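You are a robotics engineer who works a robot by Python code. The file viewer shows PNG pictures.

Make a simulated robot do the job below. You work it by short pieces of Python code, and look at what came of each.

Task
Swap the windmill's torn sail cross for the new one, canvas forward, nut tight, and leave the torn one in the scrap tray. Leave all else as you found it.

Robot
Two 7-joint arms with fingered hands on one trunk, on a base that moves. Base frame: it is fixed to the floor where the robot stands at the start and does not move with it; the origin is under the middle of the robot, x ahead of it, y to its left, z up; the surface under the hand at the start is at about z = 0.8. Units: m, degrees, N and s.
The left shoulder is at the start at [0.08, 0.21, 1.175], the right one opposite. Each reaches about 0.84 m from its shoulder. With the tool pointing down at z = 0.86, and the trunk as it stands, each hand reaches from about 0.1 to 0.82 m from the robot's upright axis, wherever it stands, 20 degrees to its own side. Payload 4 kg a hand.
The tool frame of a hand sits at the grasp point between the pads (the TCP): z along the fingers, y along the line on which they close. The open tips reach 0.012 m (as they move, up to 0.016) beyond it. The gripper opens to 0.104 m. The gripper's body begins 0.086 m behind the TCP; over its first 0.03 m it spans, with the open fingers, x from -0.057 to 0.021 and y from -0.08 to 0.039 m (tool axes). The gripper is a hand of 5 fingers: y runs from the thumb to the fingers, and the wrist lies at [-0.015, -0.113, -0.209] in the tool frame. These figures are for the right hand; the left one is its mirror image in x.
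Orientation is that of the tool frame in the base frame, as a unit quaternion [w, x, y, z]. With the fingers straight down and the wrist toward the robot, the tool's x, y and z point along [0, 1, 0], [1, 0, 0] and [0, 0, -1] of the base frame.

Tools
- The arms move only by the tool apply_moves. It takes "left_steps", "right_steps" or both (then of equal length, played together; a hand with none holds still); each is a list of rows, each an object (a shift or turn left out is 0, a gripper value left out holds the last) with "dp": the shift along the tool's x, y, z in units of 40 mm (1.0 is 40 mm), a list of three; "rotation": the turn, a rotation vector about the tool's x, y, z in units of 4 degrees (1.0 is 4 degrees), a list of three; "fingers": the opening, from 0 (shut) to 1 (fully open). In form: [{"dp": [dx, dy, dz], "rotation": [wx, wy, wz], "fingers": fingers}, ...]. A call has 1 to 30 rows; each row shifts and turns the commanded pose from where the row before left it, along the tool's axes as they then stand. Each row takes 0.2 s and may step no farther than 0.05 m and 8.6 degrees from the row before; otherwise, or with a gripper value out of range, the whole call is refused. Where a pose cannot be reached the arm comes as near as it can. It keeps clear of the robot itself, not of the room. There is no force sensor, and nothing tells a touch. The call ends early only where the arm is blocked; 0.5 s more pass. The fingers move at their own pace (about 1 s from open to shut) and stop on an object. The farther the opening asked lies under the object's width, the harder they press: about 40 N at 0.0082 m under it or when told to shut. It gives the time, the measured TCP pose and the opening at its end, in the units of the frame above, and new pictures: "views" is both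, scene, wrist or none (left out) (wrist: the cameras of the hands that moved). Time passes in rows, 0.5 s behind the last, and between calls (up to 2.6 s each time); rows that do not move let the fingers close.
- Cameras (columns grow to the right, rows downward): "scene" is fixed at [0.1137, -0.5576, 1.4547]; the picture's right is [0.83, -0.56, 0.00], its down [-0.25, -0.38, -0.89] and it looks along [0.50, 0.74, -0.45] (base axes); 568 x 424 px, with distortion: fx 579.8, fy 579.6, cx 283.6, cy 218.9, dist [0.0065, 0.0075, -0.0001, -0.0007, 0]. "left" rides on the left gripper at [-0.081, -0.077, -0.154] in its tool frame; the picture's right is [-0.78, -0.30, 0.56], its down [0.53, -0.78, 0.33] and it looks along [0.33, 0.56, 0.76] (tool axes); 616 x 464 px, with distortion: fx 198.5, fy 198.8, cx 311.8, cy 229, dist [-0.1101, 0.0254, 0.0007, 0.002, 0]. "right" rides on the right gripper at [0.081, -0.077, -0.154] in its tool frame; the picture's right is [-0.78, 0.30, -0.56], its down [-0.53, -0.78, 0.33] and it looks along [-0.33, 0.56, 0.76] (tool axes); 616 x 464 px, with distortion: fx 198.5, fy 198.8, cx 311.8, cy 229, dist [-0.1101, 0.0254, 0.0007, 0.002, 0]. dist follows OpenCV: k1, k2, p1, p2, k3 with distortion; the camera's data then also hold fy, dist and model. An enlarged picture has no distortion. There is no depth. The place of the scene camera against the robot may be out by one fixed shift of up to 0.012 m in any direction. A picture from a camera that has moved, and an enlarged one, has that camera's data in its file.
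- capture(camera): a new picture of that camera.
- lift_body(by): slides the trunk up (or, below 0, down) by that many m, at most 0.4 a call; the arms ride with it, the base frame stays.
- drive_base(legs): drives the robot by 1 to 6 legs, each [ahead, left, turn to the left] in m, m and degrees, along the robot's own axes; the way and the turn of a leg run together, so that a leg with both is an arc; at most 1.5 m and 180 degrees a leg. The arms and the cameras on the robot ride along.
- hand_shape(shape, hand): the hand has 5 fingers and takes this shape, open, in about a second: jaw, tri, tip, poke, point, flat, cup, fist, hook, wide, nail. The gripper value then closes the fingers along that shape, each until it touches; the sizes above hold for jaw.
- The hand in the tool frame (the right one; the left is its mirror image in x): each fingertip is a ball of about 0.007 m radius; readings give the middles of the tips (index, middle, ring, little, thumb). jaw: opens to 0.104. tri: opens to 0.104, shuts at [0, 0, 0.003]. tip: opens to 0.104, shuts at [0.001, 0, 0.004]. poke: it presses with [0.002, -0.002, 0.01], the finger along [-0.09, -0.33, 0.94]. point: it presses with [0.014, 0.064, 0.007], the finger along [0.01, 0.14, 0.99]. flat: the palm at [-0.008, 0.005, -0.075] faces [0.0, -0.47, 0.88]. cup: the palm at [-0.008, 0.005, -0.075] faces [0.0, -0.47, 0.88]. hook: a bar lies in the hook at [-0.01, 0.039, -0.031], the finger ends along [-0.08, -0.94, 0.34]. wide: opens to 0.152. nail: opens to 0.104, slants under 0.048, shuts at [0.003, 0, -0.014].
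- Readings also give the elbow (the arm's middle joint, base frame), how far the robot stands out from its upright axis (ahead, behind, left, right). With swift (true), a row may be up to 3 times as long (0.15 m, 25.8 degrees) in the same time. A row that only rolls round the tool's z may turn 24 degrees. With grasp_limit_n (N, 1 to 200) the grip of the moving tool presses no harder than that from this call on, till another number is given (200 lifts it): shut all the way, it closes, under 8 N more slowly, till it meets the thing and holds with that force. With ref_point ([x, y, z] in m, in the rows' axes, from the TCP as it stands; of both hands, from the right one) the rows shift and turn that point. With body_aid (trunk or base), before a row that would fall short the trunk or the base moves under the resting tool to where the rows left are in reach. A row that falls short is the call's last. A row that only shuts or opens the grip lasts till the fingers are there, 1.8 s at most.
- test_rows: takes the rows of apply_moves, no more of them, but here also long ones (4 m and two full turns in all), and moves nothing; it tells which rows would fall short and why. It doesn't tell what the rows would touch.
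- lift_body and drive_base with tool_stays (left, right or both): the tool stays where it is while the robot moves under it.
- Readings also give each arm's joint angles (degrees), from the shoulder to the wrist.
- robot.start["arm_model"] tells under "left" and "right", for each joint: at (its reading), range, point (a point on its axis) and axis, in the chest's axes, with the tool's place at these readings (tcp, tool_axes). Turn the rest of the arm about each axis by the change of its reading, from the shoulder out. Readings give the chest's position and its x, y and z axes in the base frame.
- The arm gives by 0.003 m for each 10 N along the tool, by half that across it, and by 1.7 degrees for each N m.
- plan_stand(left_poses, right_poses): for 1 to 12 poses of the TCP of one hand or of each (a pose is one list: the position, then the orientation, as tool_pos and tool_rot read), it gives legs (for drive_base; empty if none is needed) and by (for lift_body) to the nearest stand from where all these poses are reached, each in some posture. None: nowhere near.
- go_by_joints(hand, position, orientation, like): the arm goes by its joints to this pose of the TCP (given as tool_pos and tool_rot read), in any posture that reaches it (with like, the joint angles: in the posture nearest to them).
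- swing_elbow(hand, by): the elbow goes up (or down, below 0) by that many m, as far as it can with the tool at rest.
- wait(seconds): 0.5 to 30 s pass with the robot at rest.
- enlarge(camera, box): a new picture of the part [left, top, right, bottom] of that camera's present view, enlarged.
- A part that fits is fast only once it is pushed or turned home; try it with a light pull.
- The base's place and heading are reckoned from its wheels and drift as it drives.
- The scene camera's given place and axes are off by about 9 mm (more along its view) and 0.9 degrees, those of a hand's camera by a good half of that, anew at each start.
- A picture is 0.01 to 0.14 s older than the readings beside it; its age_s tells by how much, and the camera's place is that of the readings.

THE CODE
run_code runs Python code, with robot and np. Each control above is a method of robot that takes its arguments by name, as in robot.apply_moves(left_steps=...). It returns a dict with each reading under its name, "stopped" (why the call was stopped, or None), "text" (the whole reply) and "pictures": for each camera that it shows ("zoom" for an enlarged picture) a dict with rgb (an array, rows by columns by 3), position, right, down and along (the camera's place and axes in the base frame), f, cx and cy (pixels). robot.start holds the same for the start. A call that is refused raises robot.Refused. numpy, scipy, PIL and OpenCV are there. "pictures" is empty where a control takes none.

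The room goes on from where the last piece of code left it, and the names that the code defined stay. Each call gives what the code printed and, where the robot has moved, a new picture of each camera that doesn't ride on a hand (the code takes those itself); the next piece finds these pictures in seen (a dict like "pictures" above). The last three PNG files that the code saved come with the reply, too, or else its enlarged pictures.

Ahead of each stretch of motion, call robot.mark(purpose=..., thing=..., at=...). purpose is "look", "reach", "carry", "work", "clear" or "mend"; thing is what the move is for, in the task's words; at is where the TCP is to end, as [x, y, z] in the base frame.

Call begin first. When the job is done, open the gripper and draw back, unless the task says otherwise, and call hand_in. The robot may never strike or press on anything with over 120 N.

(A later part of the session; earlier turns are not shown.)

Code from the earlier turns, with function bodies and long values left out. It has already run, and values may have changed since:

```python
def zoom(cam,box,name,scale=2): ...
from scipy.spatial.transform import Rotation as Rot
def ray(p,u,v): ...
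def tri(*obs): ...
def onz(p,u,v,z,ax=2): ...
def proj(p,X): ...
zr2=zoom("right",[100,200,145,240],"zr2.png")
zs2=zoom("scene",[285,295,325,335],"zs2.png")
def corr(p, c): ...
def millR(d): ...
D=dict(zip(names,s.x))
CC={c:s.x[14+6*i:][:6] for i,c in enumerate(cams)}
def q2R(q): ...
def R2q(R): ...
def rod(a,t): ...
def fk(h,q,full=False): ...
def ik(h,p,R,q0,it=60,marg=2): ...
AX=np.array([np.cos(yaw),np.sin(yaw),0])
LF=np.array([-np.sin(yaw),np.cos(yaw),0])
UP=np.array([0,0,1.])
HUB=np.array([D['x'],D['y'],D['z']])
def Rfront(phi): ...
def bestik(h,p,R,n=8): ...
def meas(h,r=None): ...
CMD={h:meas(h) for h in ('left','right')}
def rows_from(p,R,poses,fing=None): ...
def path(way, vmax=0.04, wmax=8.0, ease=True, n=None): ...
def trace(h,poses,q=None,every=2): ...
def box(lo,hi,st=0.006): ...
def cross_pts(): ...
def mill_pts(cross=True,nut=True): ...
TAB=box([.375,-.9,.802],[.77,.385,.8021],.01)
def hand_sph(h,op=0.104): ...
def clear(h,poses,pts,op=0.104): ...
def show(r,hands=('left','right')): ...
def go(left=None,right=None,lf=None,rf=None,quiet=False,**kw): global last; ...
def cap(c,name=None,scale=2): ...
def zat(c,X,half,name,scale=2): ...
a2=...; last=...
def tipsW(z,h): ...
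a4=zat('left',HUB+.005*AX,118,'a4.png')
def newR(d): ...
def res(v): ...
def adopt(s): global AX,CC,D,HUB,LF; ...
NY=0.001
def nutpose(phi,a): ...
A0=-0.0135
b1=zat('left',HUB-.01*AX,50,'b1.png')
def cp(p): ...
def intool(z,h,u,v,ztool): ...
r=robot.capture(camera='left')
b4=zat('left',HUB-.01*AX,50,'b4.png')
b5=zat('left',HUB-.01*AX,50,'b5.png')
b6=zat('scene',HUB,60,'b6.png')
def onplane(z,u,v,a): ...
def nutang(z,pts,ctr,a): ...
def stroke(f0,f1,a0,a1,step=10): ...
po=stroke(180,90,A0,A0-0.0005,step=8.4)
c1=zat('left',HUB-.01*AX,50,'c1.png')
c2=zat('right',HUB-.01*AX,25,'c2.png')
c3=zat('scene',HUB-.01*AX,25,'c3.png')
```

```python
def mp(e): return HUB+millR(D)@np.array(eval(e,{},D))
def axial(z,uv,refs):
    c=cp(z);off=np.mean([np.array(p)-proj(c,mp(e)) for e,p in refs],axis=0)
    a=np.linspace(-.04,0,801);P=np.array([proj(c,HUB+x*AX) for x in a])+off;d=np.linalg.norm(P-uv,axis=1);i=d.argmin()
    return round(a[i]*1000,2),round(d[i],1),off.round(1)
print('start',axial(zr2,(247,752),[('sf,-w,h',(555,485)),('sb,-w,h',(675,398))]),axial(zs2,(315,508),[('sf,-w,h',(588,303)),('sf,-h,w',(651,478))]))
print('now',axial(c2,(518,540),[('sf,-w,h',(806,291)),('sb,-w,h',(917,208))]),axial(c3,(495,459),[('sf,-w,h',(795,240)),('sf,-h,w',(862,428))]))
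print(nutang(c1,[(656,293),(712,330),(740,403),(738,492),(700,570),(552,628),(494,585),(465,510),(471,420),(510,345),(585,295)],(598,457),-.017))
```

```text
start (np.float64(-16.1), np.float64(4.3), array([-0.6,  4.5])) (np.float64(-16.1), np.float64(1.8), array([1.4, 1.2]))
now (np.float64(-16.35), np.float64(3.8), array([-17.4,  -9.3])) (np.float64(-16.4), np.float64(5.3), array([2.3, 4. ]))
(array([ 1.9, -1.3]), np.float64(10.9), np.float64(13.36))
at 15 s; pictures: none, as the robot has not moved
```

```python
po=stroke(90,-30,A0-0.0005,A0-0.0008,step=8.4)
t=robot.test_rows(left_steps=rows_from(*CMD['left'],po));print(t['text'])
print(clear('left',po,TAB,0.03))
go(left=po)
d1=zat('left',HUB-.01*AX,50,'d1.png');d2=zat('right',HUB-.01*AX,25,'d2.png');d3=zat('scene',HUB-.01*AX,25,'d3.png')
```

```text
every row is in reach
left fingertips at the last pose, as now bent (base frame): [[0.493, -0.039, 0.992], [0.493, -0.023, 0.983], [0.425, -0.015, 0.958], [0.42, -0.004, 0.951], [0.491, -0.048, 0.96]]
[63, 55, 49, 45, 43, 42, 44, 47, 52, 53, 52, 51, 52, 53, 57, 58]
t 18.4 stopped None
left [ 0.4886 -0.0381  0.9732] err mm [ 0.6  0.9 -0.2] deg [-0.2 -0.3  0.5] w 0.0175 q [ -3  28 -80  73 -93 -99 133]
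   tips [[-10.6, 13.9, 3.7], [8.4, 16.4, 3.4], [25.7, -3.9, -66.1], [36.7, -4.9, -71.0], [-0.9, -16.5, 2.6]]
   base [0.0031, -0.0018, -0.3] chest [0.0031, -0.0007, 1.1746]
at 18 s; pictures: scene, d1.png, d2.png, d3.png
```

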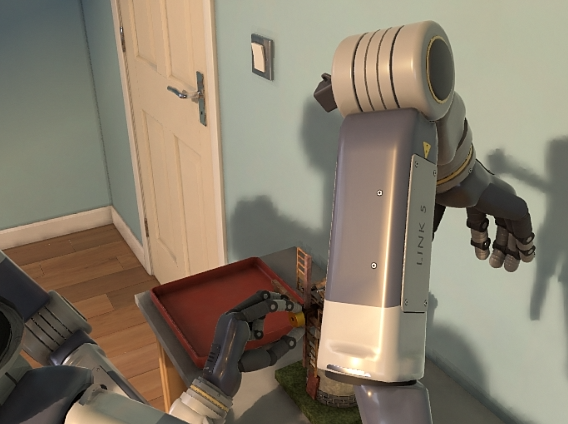

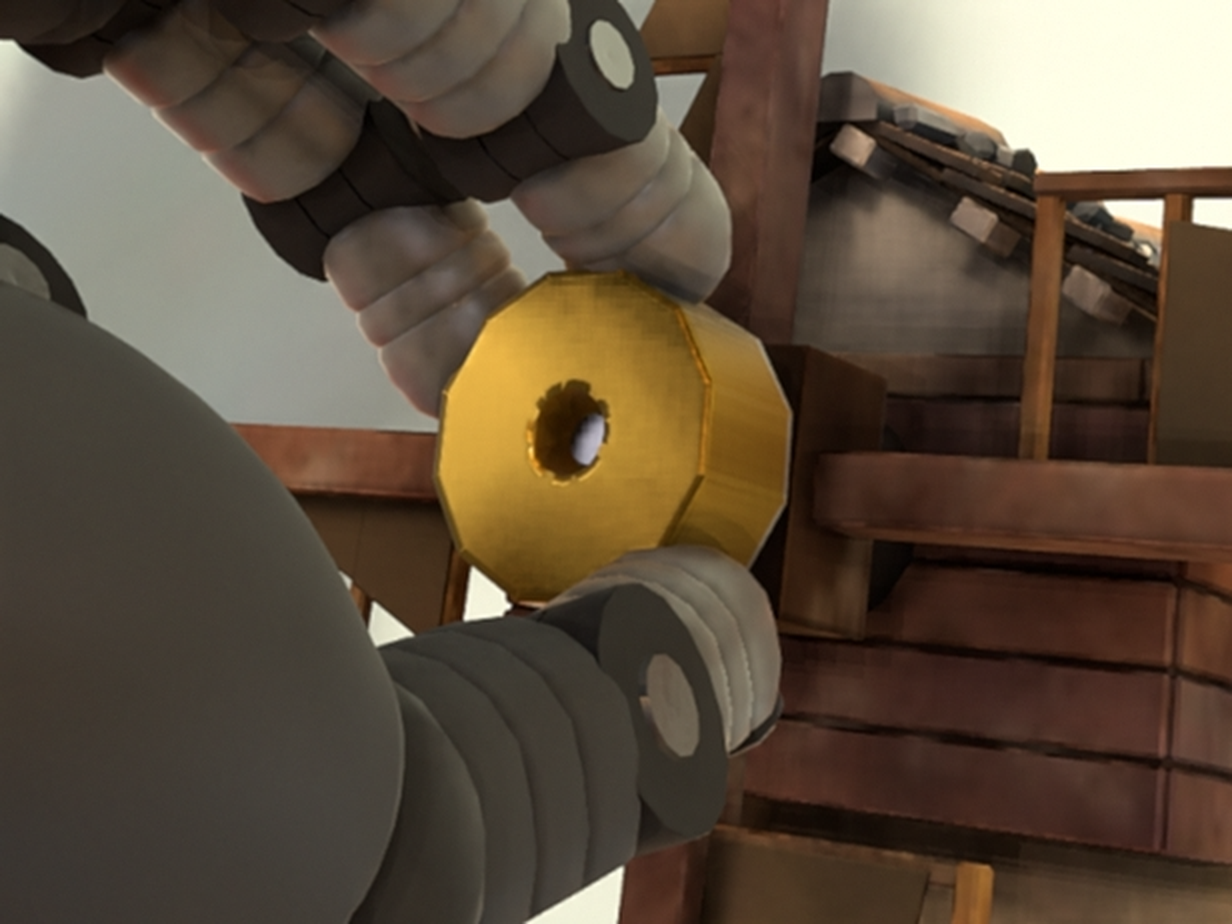

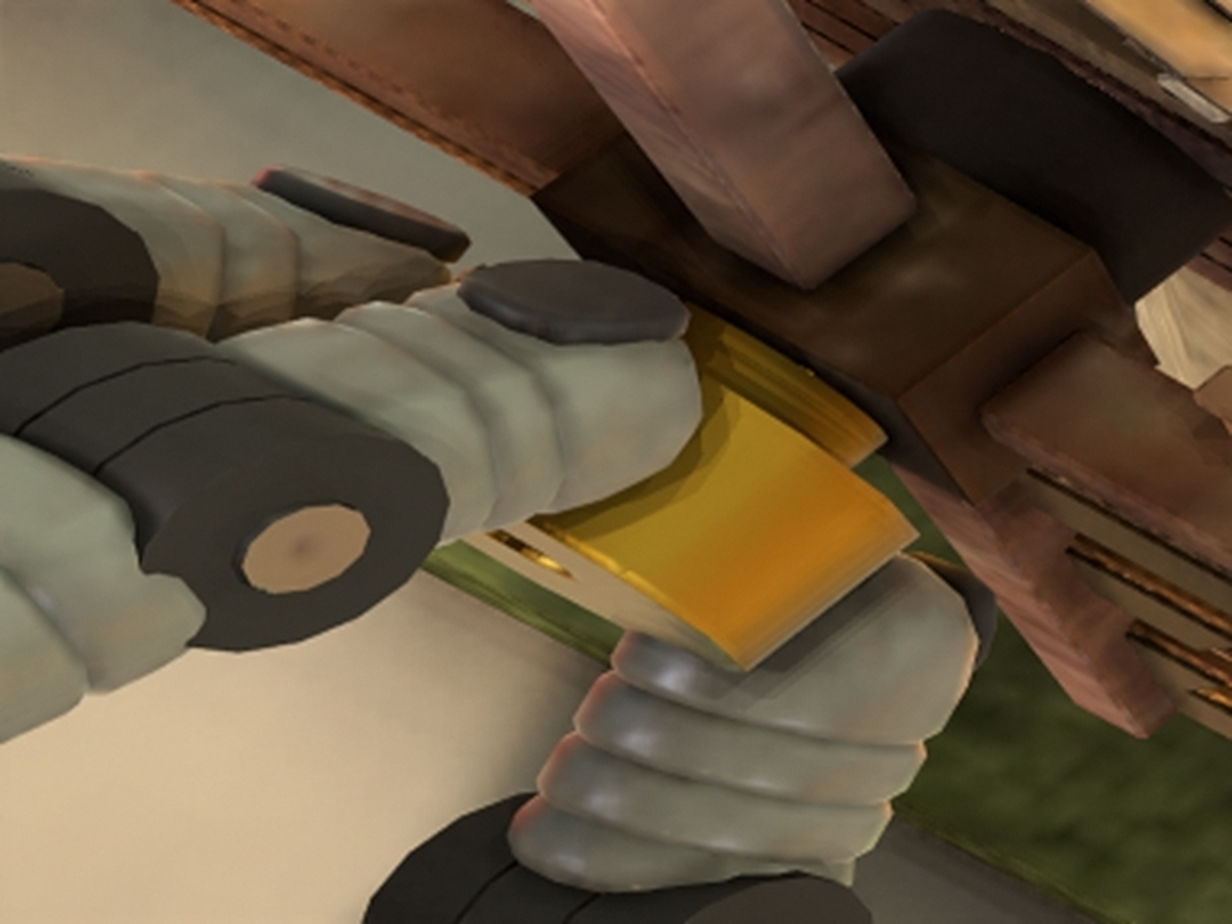

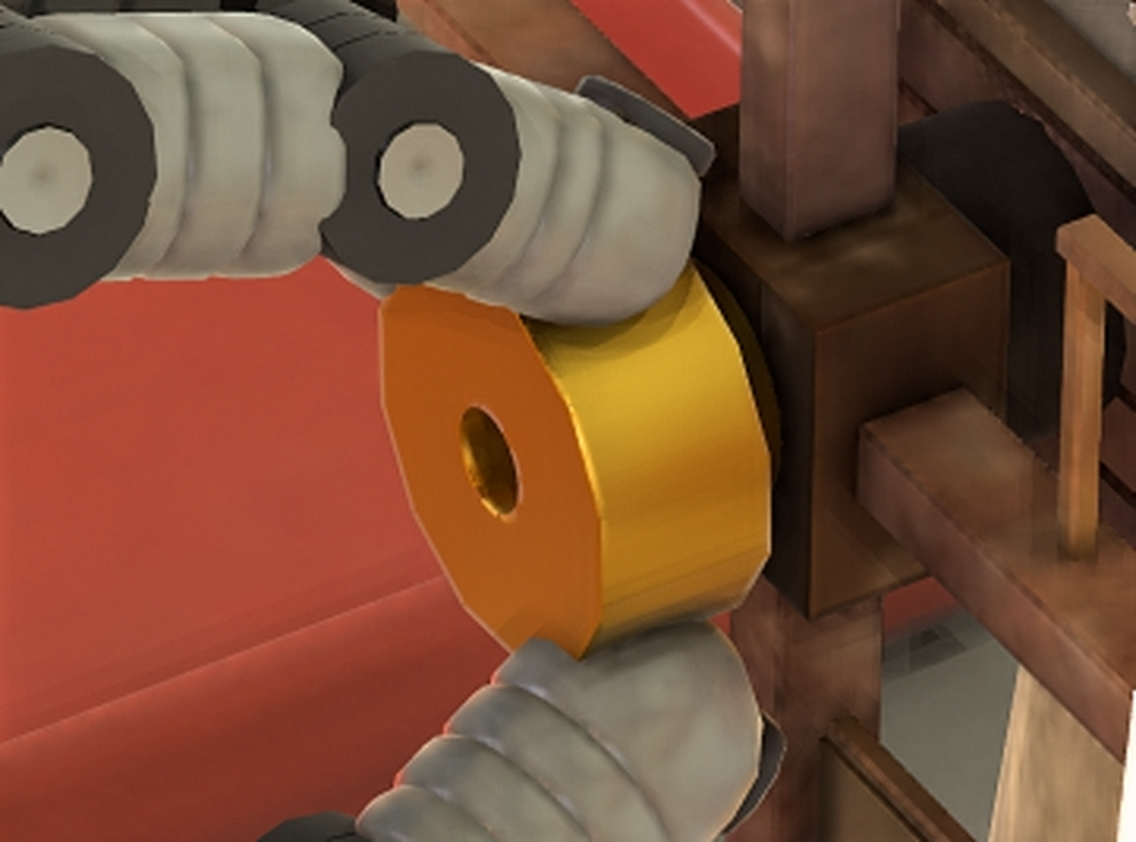

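```python
print('now',axial(d3,(490,462),[('sf,-w,h',(795,240)),('sf,-h,w',(862,428))]))
print(nutang(d1,[(626,272),(683,307),(710,383),(703,472),(665,545),(518,600),(461,552),(436,470),(447,385),(490,315),(555,273)],(568,431),-.0168))
for z,uv,a,phi in [(b1,(588,438),-.0161,210),(b4,(593,429),-.0161,210),(b5,(575,449),-.0161,180),(c1,(598,457),-.0164,90),(d1,(568,431),-.0167,-30)]:
    p,R=z['tool']['left'];c=cp(z)
    # ray in the camera, to the tool frame with the nominal mount
    o,d=ray(c,*uv);zt=(R.T@(HUB+a*AX-p))[2];o_=R.T@(o-p);d_=R.T@d
    print(phi,'cam in tool',(R.T@(z['position']-p)*1000).round(1),'nut in tool',((o_+d_*(zt-o_[2])/d_[2])*1000).round(1),'world',(onplane(z,*uv,a)*1000).round(1),z['tips']['left'][[0,1,4],:2].mean(0).round(4))
```

```text
now (np.float64(-16.75), np.float64(4.2), array([2.3, 4. ]))
(array([0.4, 0.7]), np.float64(13.0), np.float64(13.29))
210 cam in tool [ -80.3  -77.6 -155.4] nut in tool [ 1.3  0.3 -2.2] world [ 0.4 -0. ] [0.0007 0.0093]
210 cam in tool [ -81.6  -76.4 -153.6] nut in tool [-1.7  1.1 -3. ] world [1.7 1. ] [0.0002 0.0054]
180 cam in tool [ -81.1  -76.4 -154.9] nut in tool [ 0.2  1.3 -2.5] world [-0.  -0.1] [0.     0.0043]
90 cam in tool [ -82.3  -78.3 -154.4] nut in tool [-2.  -1.3 -2.6] world [ 1.6 -1. ] [-0.0009  0.0041]
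-30 cam in tool [ -80.7  -74.7 -154.9] nut in tool [-0.1  3.2 -2.8] world [0.5 0.8] [-0.001   0.0046]
at 18 s; pictures: none, as the robot has not moved
```

```python
def roll_go(f0,f1,a0,a1,step,**kw):
    # rolls about the nut's axis; the small axial shift is spread over the first and last rows
    global last
    n=int(np.ceil(abs(f1-f0)/step));rows=[]
    e=np.sign(f1-f0)*8.0;mid=(f1-f0-2*e);m=int(np.ceil(abs(mid)/step))
    rows=[{'rotation':[0,0,e/4]}]+[{'rotation':[0,0,mid/m/4]} for _ in range(m)]+[{'rotation':[0,0,e/4],'dp':[0,0,(a1-a0)/0.04]}]
    return rows
def run_left(rows,end,**kw):
    global last
    for i in range(0,len(rows),30):
        r=robot.apply_moves(left_steps=rows[i:i+30],ref_point=[0,NY,0],**kw);last=r
        if r['stopped']: print('STOPPED',r['text']);return r
    CMD['left']=end;return r
A=A0-0.0008;PH=-30
def back(ph1,a1):
    global A,PH
    run_left([{'fingers':0.42}]+roll_go(PH,ph1,A,a1,20),nutpose(ph1,a1));A,PH=a1,ph1
def turn(ph1,a1,lim=15,step=13):
    global A,PH
    run_left([{'fingers':0.0}]+roll_go(PH,ph1,A,a1,step),nutpose(ph1,a1),grasp_limit_n=lim);A,PH=a1,ph1
t=robot.test_rows(left_steps=roll_go(-30,225,0,0,20));print(t['text'])
back(225,A0-0.0008);show(last,['left'])
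e0=zat('left',HUB-.01*AX,50,'e0.png')
t=robot.test_rows(left_steps=roll_go(225,-45,0,0,13));print(t['text'])
if 'every row' in t['text'] and not last['stopped']:
    turn(-45,A0-0.0028);show(last,['left'])
    e1=zat('left',HUB-.01*AX,50,'e1.png');e3=zat('scene',HUB-.01*AX,25,'e3.png')
```

```text
every row is in reach
left fingertips at the last pose, as now bent (base frame): [[0.495, -0.021, 0.971], [0.493, -0.033, 0.957], [0.422, -0.055, 0.959], [0.417, -0.063, 0.952], [0.491, -0.049, 0.987]]
t 22.7 stopped None
left [ 0.489  -0.0388  0.978 ] err mm [1.1 0.4 3.1] deg [0.2 0.1 0.2] w 0.0444 q [ -24   99 -129   89   58 -102  -89]
   tips [[-9.0, 29.0, 3.6], [9.1, 28.0, 3.8], [24.9, -6.6, -55.3], [36.1, -7.8, -61.6], [-0.1, -29.7, 3.8]]
   base [0.0031, -0.0018, -0.3] chest [0.0033, -0.0016, 1.1756]
every row is in reach
left fingertips at the last pose, as now bent (base frame): [[0.494, -0.024, 1.003], [0.495, -0.012, 0.99], [0.435, -0.022, 0.953], [0.429, -0.015, 0.945], [0.491, -0.06, 0.955]]
t 28.8 stopped None
left [ 0.4882 -0.0367  0.9745] err mm [2.2 2.4 1. ] deg [-0.2  0.   0.4] w 0.0187 q [ -12   28  -71   72  -88 -104  144]
   tips [[-8.9, 15.5, 4.3], [9.1, 16.0, 3.6], [25.1, -3.5, -65.8], [37.4, -5.3, -69.5], [0.3, -18.6, 3.0]]
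   base [0.0032, -0.0018, -0.3] chest [0.0031, -0.0006, 1.1751]
at 29 s; pictures: scene, e0.png, e1.png, e3.png
```

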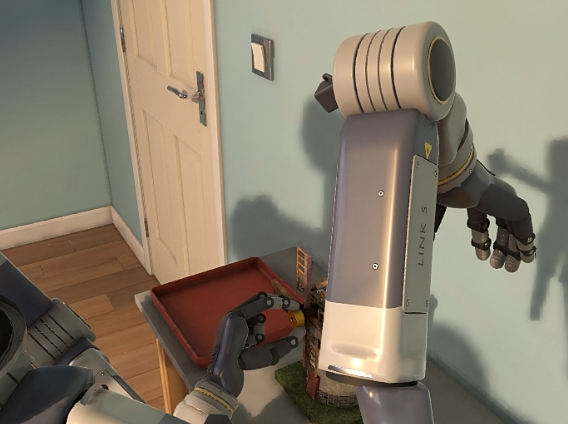

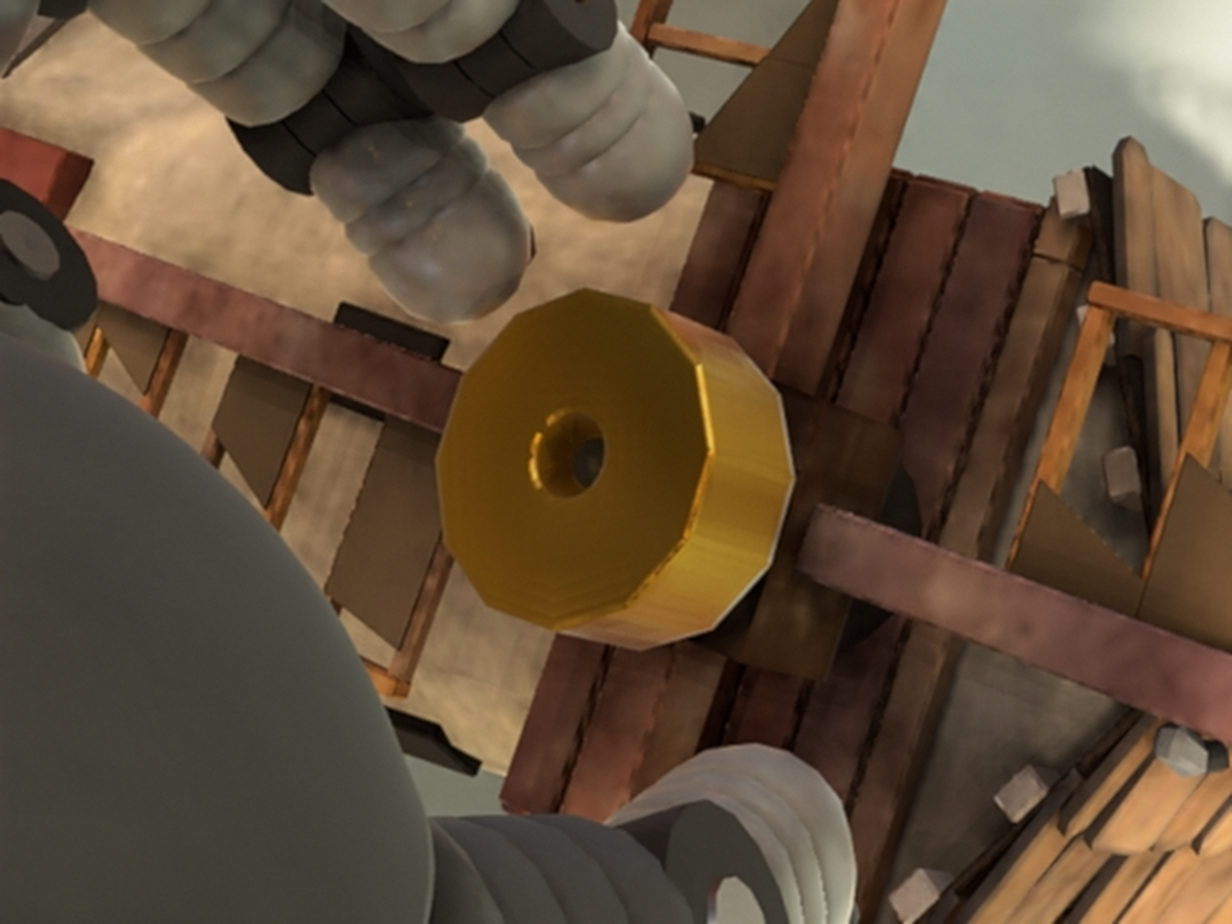

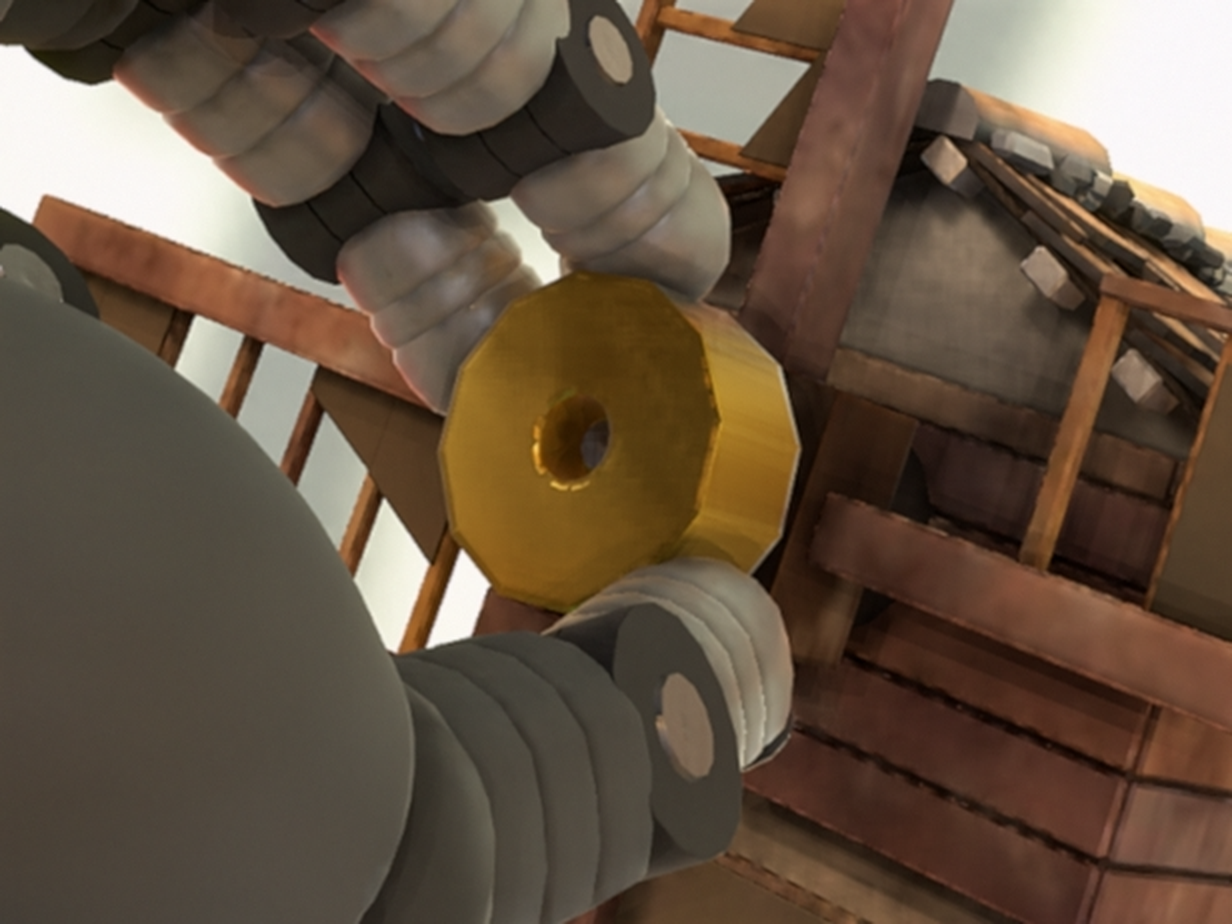

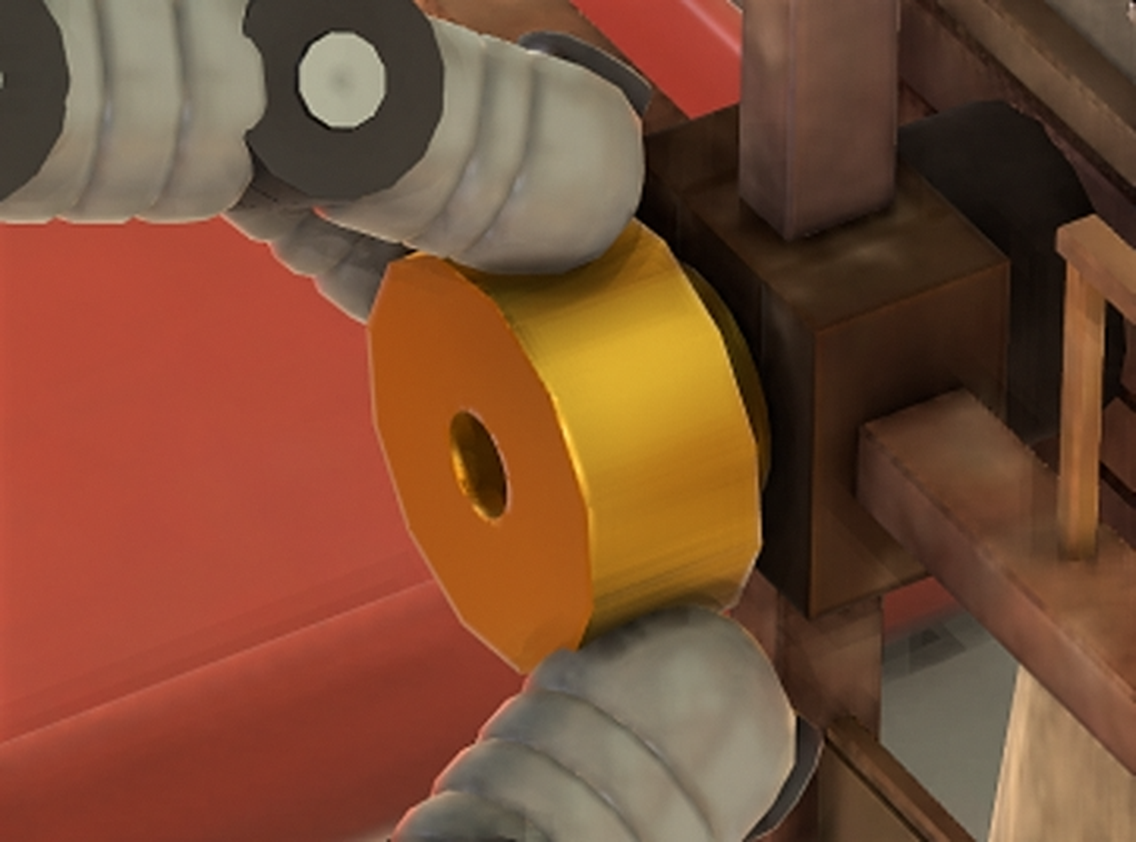

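```python
REF=[('sf,-w,h',(795,240)),('sf,-h,w',(862,428))]
print('now',axial(e3,(479,465),REF))
Ls=[a2,a4,b1,b4,b5,c1,d1,e0,e1]
MP=np.mean([z['tool']['left'][1].T@(z['position']-z['tool']['left'][0]) for z in Ls],axis=0)
MR=Rot.from_matrix([z['tool']['left'][1].T@np.column_stack([z['right'],z['down'],z['along']]) for z in Ls]).mean().as_matrix()
print(MP,MR.T)
def toolcam(z,h='left'):
    q=dict(z);P,Rm=(MP,MR) if h=='left' else (MPr,MRr)
    q['position']=P;q['right'],q['down'],q['along']=Rm.T;return corr(q,CC[h])
def nit(z,uv,zt=-0.0026,h='left'):
    o,d=ray(toolcam(z,h),*uv);return ((o+d*(zt-o[2])/d[2])*1000).round(1)
for z,uv in [(b1,(588,438)),(b4,(593,429)),(b5,(575,449)),(c1,(598,457)),(d1,(568,431)),(e0,(568,453)),(e1,(571,441))]: print(nit(z,uv))
print(nutang(e0,[(585,289),(657,307),(703,365),(711,452),(688,540),(631,604),(556,630),(489,604),(445,541),(437,462),(462,381),(517,317)],(568,453),-.0168))
print(nutang(e1,[(652,280),(703,337),(720,422),(698,514),(565,612),(497,591),(451,535),(440,457),(460,372),(512,305),(581,271)],(571,441),-.0174))
back(225,A0-0.0015);show(last,['left'])
f0=zat('left',HUB-.01*AX,50,'f0.png')
turn(-45,A0-0.0037);show(last,['left'])
f1=zat('left',HUB-.01*AX,50,'f1.png');f3=zat('scene',HUB-.01*AX,25,'f3.png')
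```

```text
now (np.float64(-17.55), np.float64(5.1), array([2.3, 4. ]))
[-0.0812 -0.0768 -0.1545] [[-0.7765 -0.2963  0.556 ]
 [ 0.535  -0.7762  0.3335]
 [ 0.3328  0.5564  0.7613]]
[ 0.   0.7 -2.6]
[-0.7  1.2 -2.6]
[ 0.1  0.8 -2.6]
[-0.9  0.7 -2.6]
[-0.6  1.  -2.6]
[ 1.2  3.3 -2.6]
[ 0.5  0.7 -2.6]
(array([-1. , -0.8]), np.float64(11.9), np.float64(13.37))
(array([-0.3, -0.2]), np.float64(8.1), np.float64(13.39))
t 33.7 stopped None
left [ 0.4886 -0.037   0.9752] err mm [1.4 2.1 0.3] deg [ 0.4 -0.1  0.5] w 0.0434 q [ -21   95 -123   89   51 -106  -92]
   tips [[-8.3, 29.0, 4.0], [7.8, 28.9, 4.6], [24.4, -6.7, -55.0], [35.5, -8.2, -61.9], [-0.4, -30.6, 2.6]]
   base [0.0031, -0.0018, -0.3] chest [0.0029, -0.0006, 1.1755]
t 39.8 stopped None
left [ 0.4869 -0.0378  0.9757] err mm [1.8 1.2 2.2] deg [-0.  -0.1  0.5] w 0.0173 q [ -14   26  -67   72  -90 -103  143]
   tips [[-9.6, 13.7, 4.6], [8.5, 15.7, 4.4], [24.6, -4.4, -65.5], [36.9, -6.5, -71.2], [0.5, -18.3, 2.5]]
   base [0.0032, -0.0018, -0.3] chest [0.0033, -0.0018, 1.1745]
at 40 s; pictures: scene, f0.png, f1.png, f3.png
```

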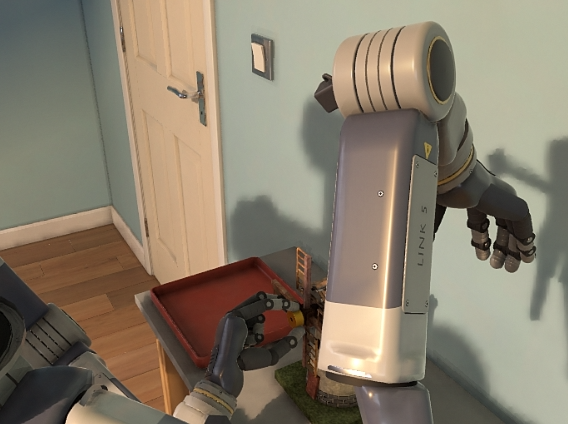

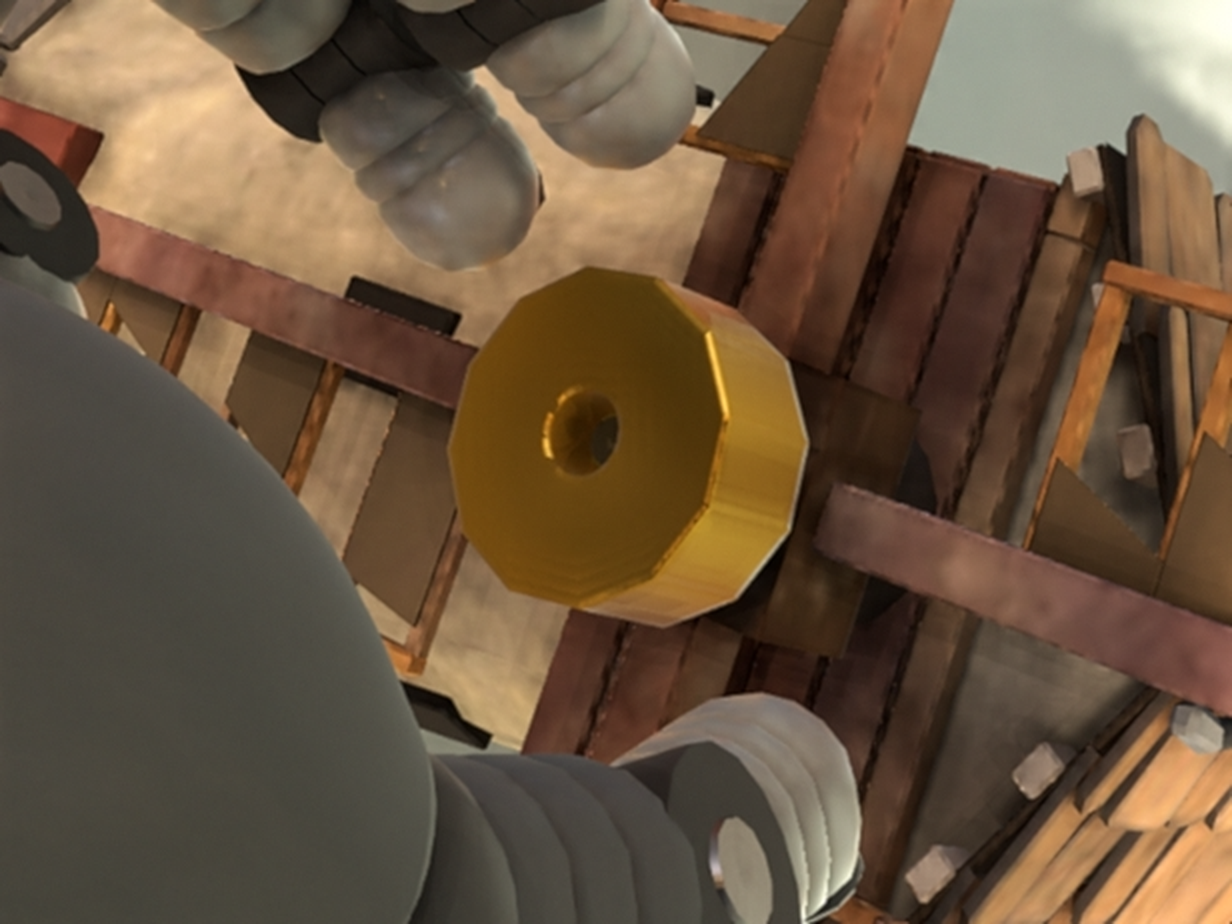

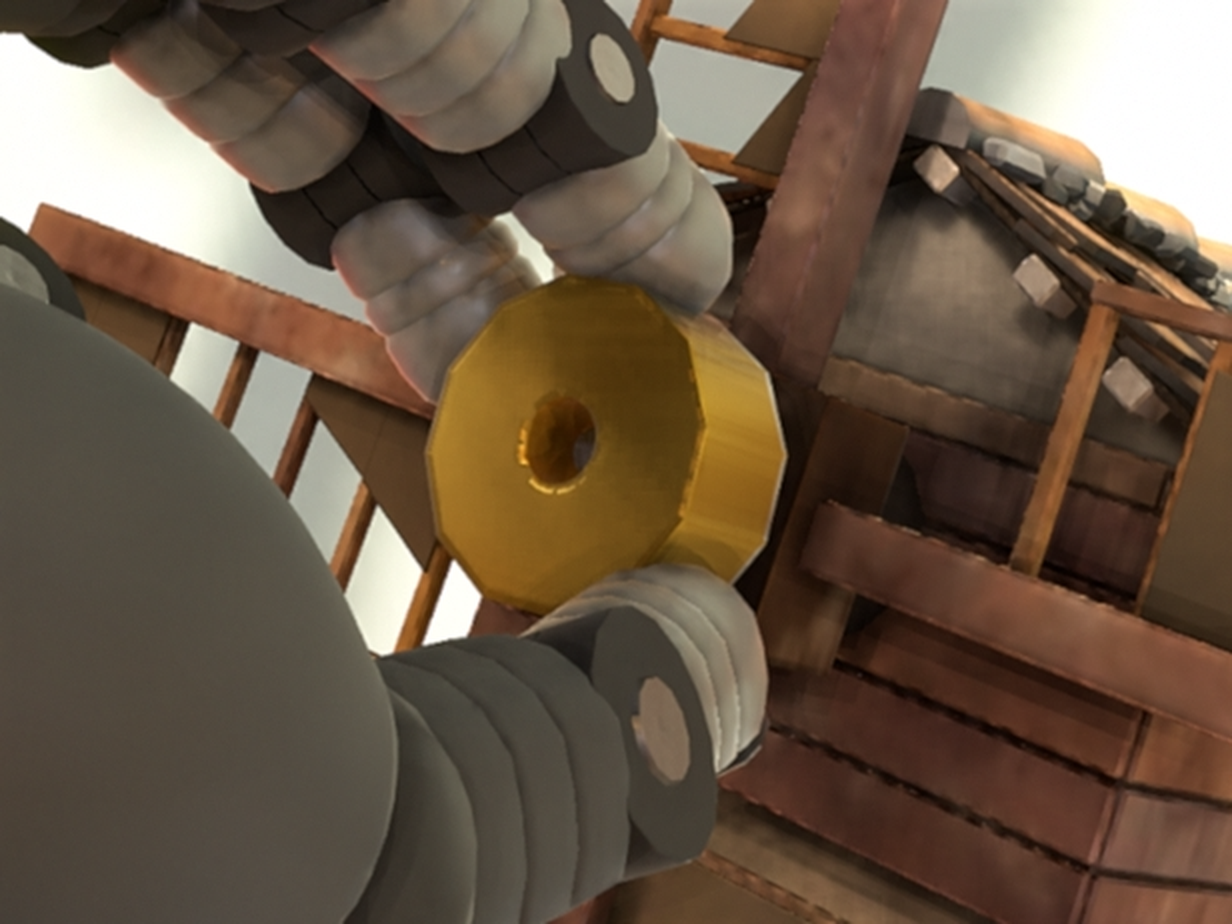

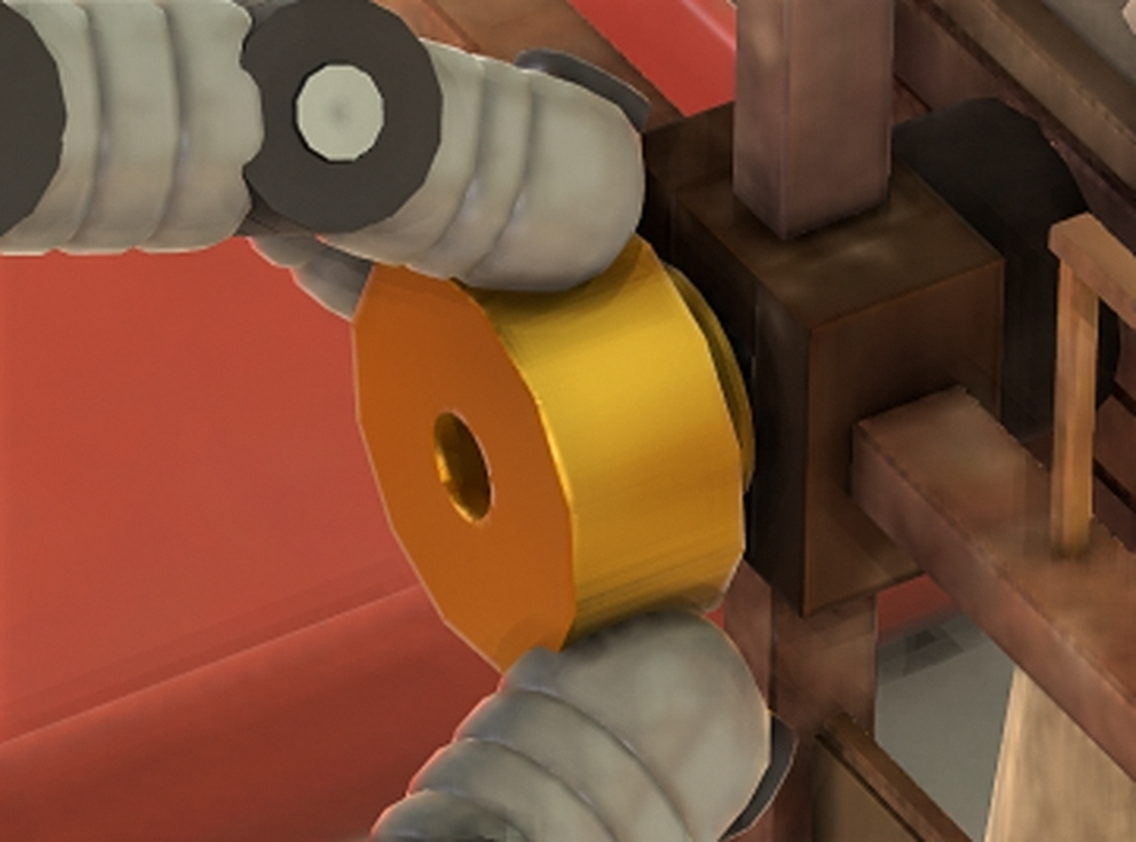

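```python
print('now',axial(f3,(463,466),[('sf,-w,h',(788,239)),('sf,-h,w',(855,426))]))
print(nit(f0,(582,431)),nit(f1,(557,445)))
back(225,A0-0.0027);show(last,['left'])
g0=zat('left',HUB-.01*AX,50,'g0.png')
turn(-45,A0-0.0052,lim=10);show(last,['left'])
g1=zat('left',HUB-.01*AX,50,'g1.png');g3=zat('scene',HUB-.01*AX,25,'g3.png')
```

```text
now (np.float64(-18.15), np.float64(5.9), array([-4.7,  2.5]))
[ 0.7  0.6 -2.6] [ 0.8  0.5 -2.6]
t 44.9 stopped None
left [ 0.4884 -0.0374  0.9754] err mm [2.3 1.7 0.5] deg [ 0.1 -0.   0.1] w 0.0435 q [ -19   92 -118   90   47 -110  -95]
   tips [[-8.5, 28.8, 3.8], [9.1, 28.8, 3.6], [24.3, -6.8, -55.5], [37.1, -8.2, -61.1], [-0.4, -29.7, 2.8]]
   base [0.0031, -0.0018, -0.3] chest [0.003, -0.0019, 1.1699]
t 51.4 stopped None
left [ 0.4871 -0.0377  0.9742] err mm [3.5 1.2 0.7] deg [ 0.1 -0.1  0.6] w 0.0181 q [ -14   25  -65   73  -92 -101  142]
   tips [[-9.2, 15.2, 3.1], [10.2, 16.1, 5.3], [25.1, -4.7, -65.7], [37.1, -4.9, -71.1], [0.4, -18.1, 3.3]]
   base [0.0032, -0.0018, -0.3] chest [0.0032, -0.0019, 1.1699]
at 51 s; pictures: scene, g0.png, g1.png, g3.png
```

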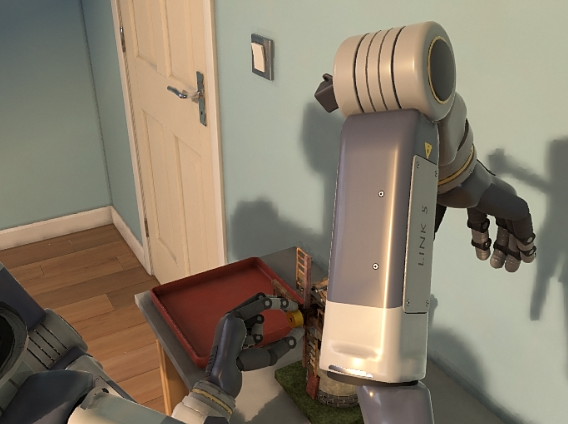

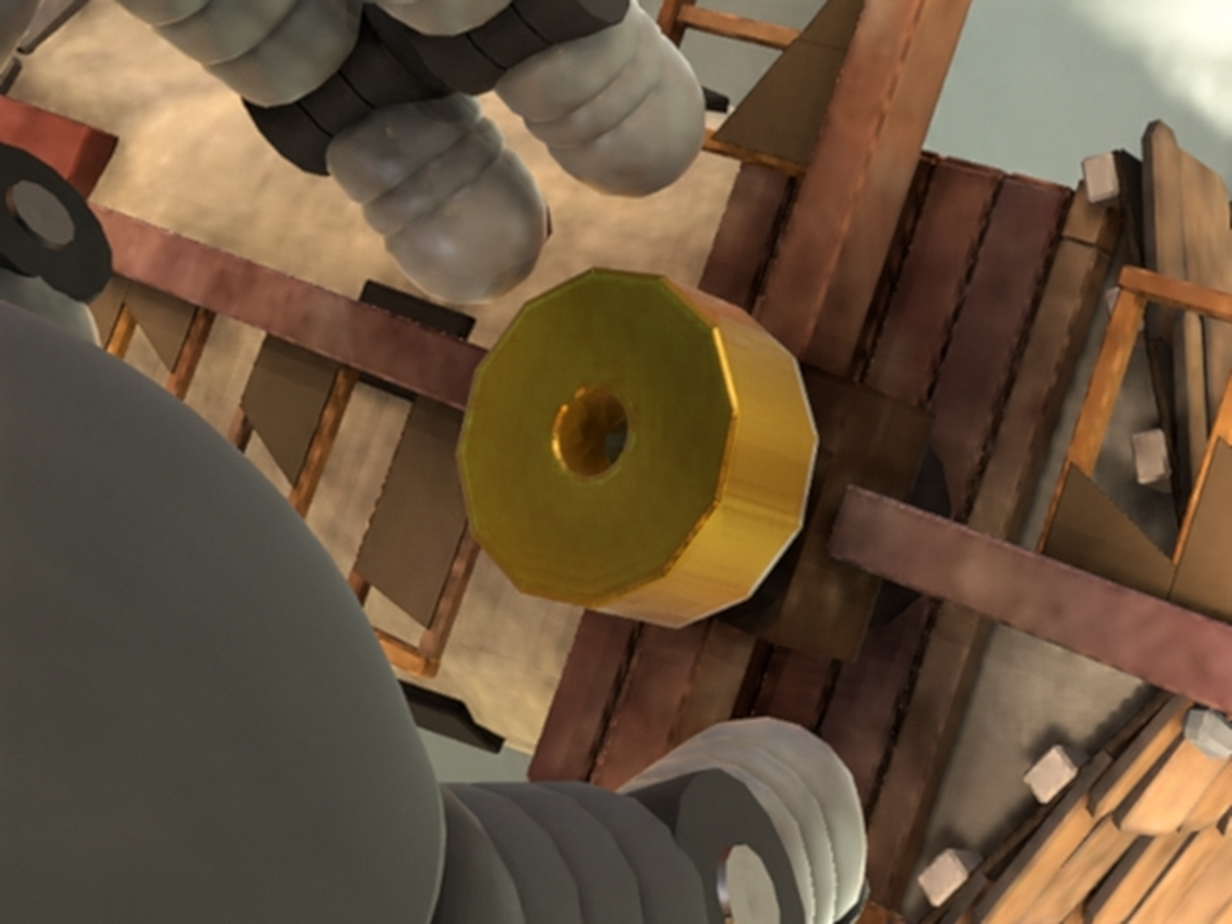

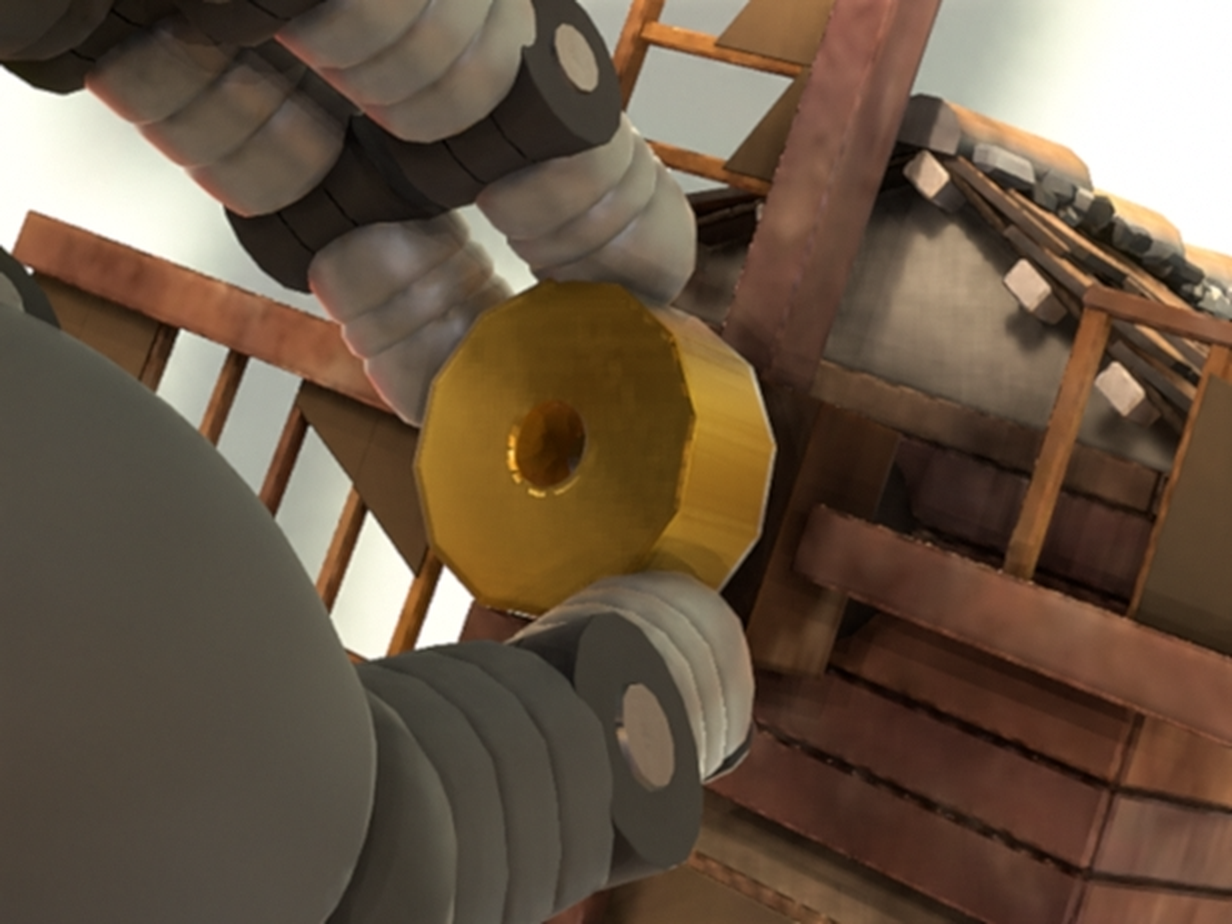

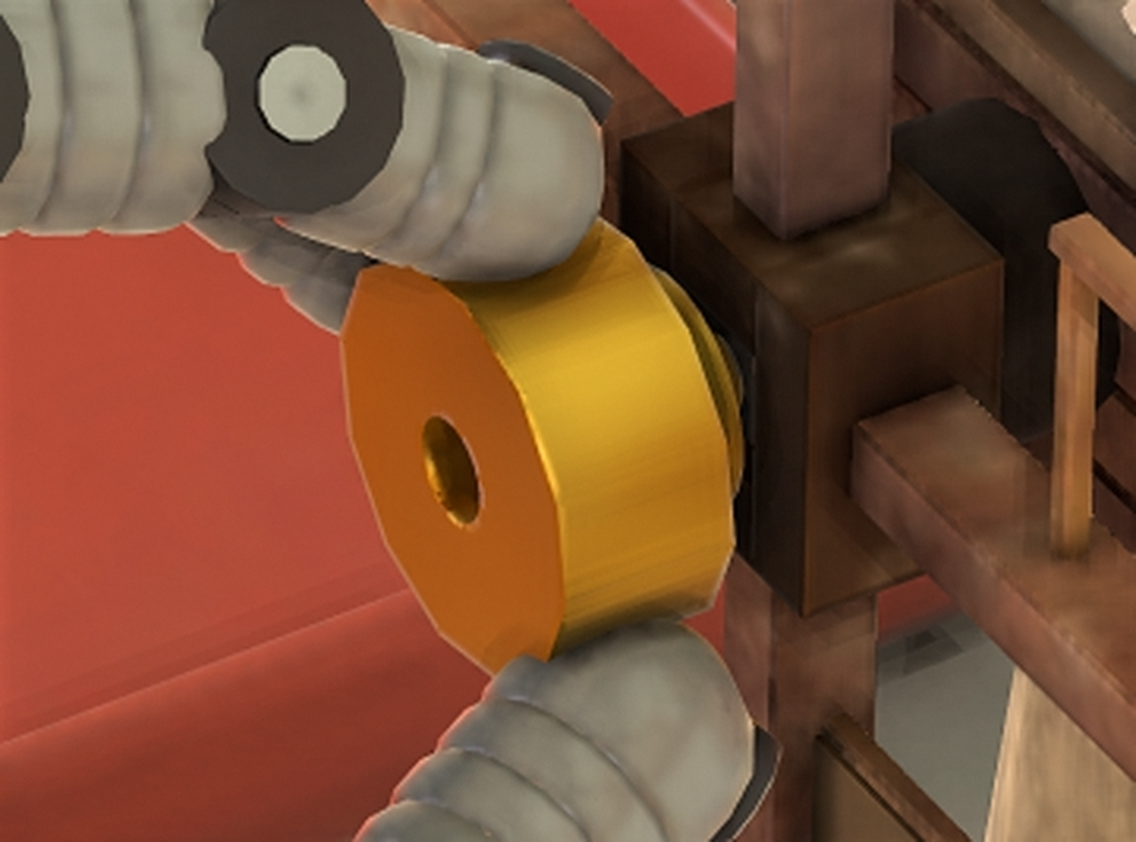

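```python
REF=[('sf,-w,h',(788,239)),('sf,-h,w',(855,426))]
print('now',axial(g3,(452,470),REF))
print(nit(g0,(593,434)),nit(g1,(547,448)))
print(nutang(g1,[(619,284),(673,336),(694,420),(678,513),(548,612),(480,604),(430,551),(415,472),(432,386),(479,316),(547,282)],(547,448),-.0189))
back(215,A+0.0002);show(last,['left'])
h0=zat('left',HUB-.01*AX,50,'h0.png')
turn(-45,A-0.0024,lim=10);show(last,['left'])
h1=zat('left',HUB-.01*AX,50,'h1.png');h3=zat('scene',HUB-.01*AX,25,'h3.png')
```

```text
now (np.float64(-18.95), np.float64(5.9), array([-4.7,  2.5]))
[ 0.2  2.2 -2.6] [-0.8  0.5 -2.6]
(array([ 0.9, -1.4]), np.float64(5.0), np.float64(13.35))
t 57.0 stopped None
left [ 0.485  -0.0376  0.9764] err mm [1.2 1.2 1.4] deg [ 0.3 -0.3 -0.2] w 0.0437 q [ -14   87 -114   92   39 -108  -90]
   tips [[-9.4, 28.3, 4.2], [8.1, 29.0, 4.0], [25.4, -6.9, -55.1], [37.0, -7.5, -61.9], [0.0, -29.5, 3.4]]
   base [0.0031, -0.0018, -0.3] chest [0.0021, -0.0018, 1.1871]
t 63.4 stopped None
left [ 0.484  -0.0365  0.9731] err mm [ 2.6  2.3 -0.4] deg [0.1 0.1 0.2] w 0.0218 q [ -15   24  -65   70  -92 -102  145]
   tips [[-8.6, 17.8, 4.3], [8.9, 14.7, 2.8], [24.7, -4.4, -64.6], [37.0, -4.9, -70.1], [0.3, -18.5, 1.1]]
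   base [0.0032, -0.0018, -0.3] chest [0.0042, -0.001, 1.1863]
at 63 s; pictures: scene, h0.png, h1.png, h3.png
```

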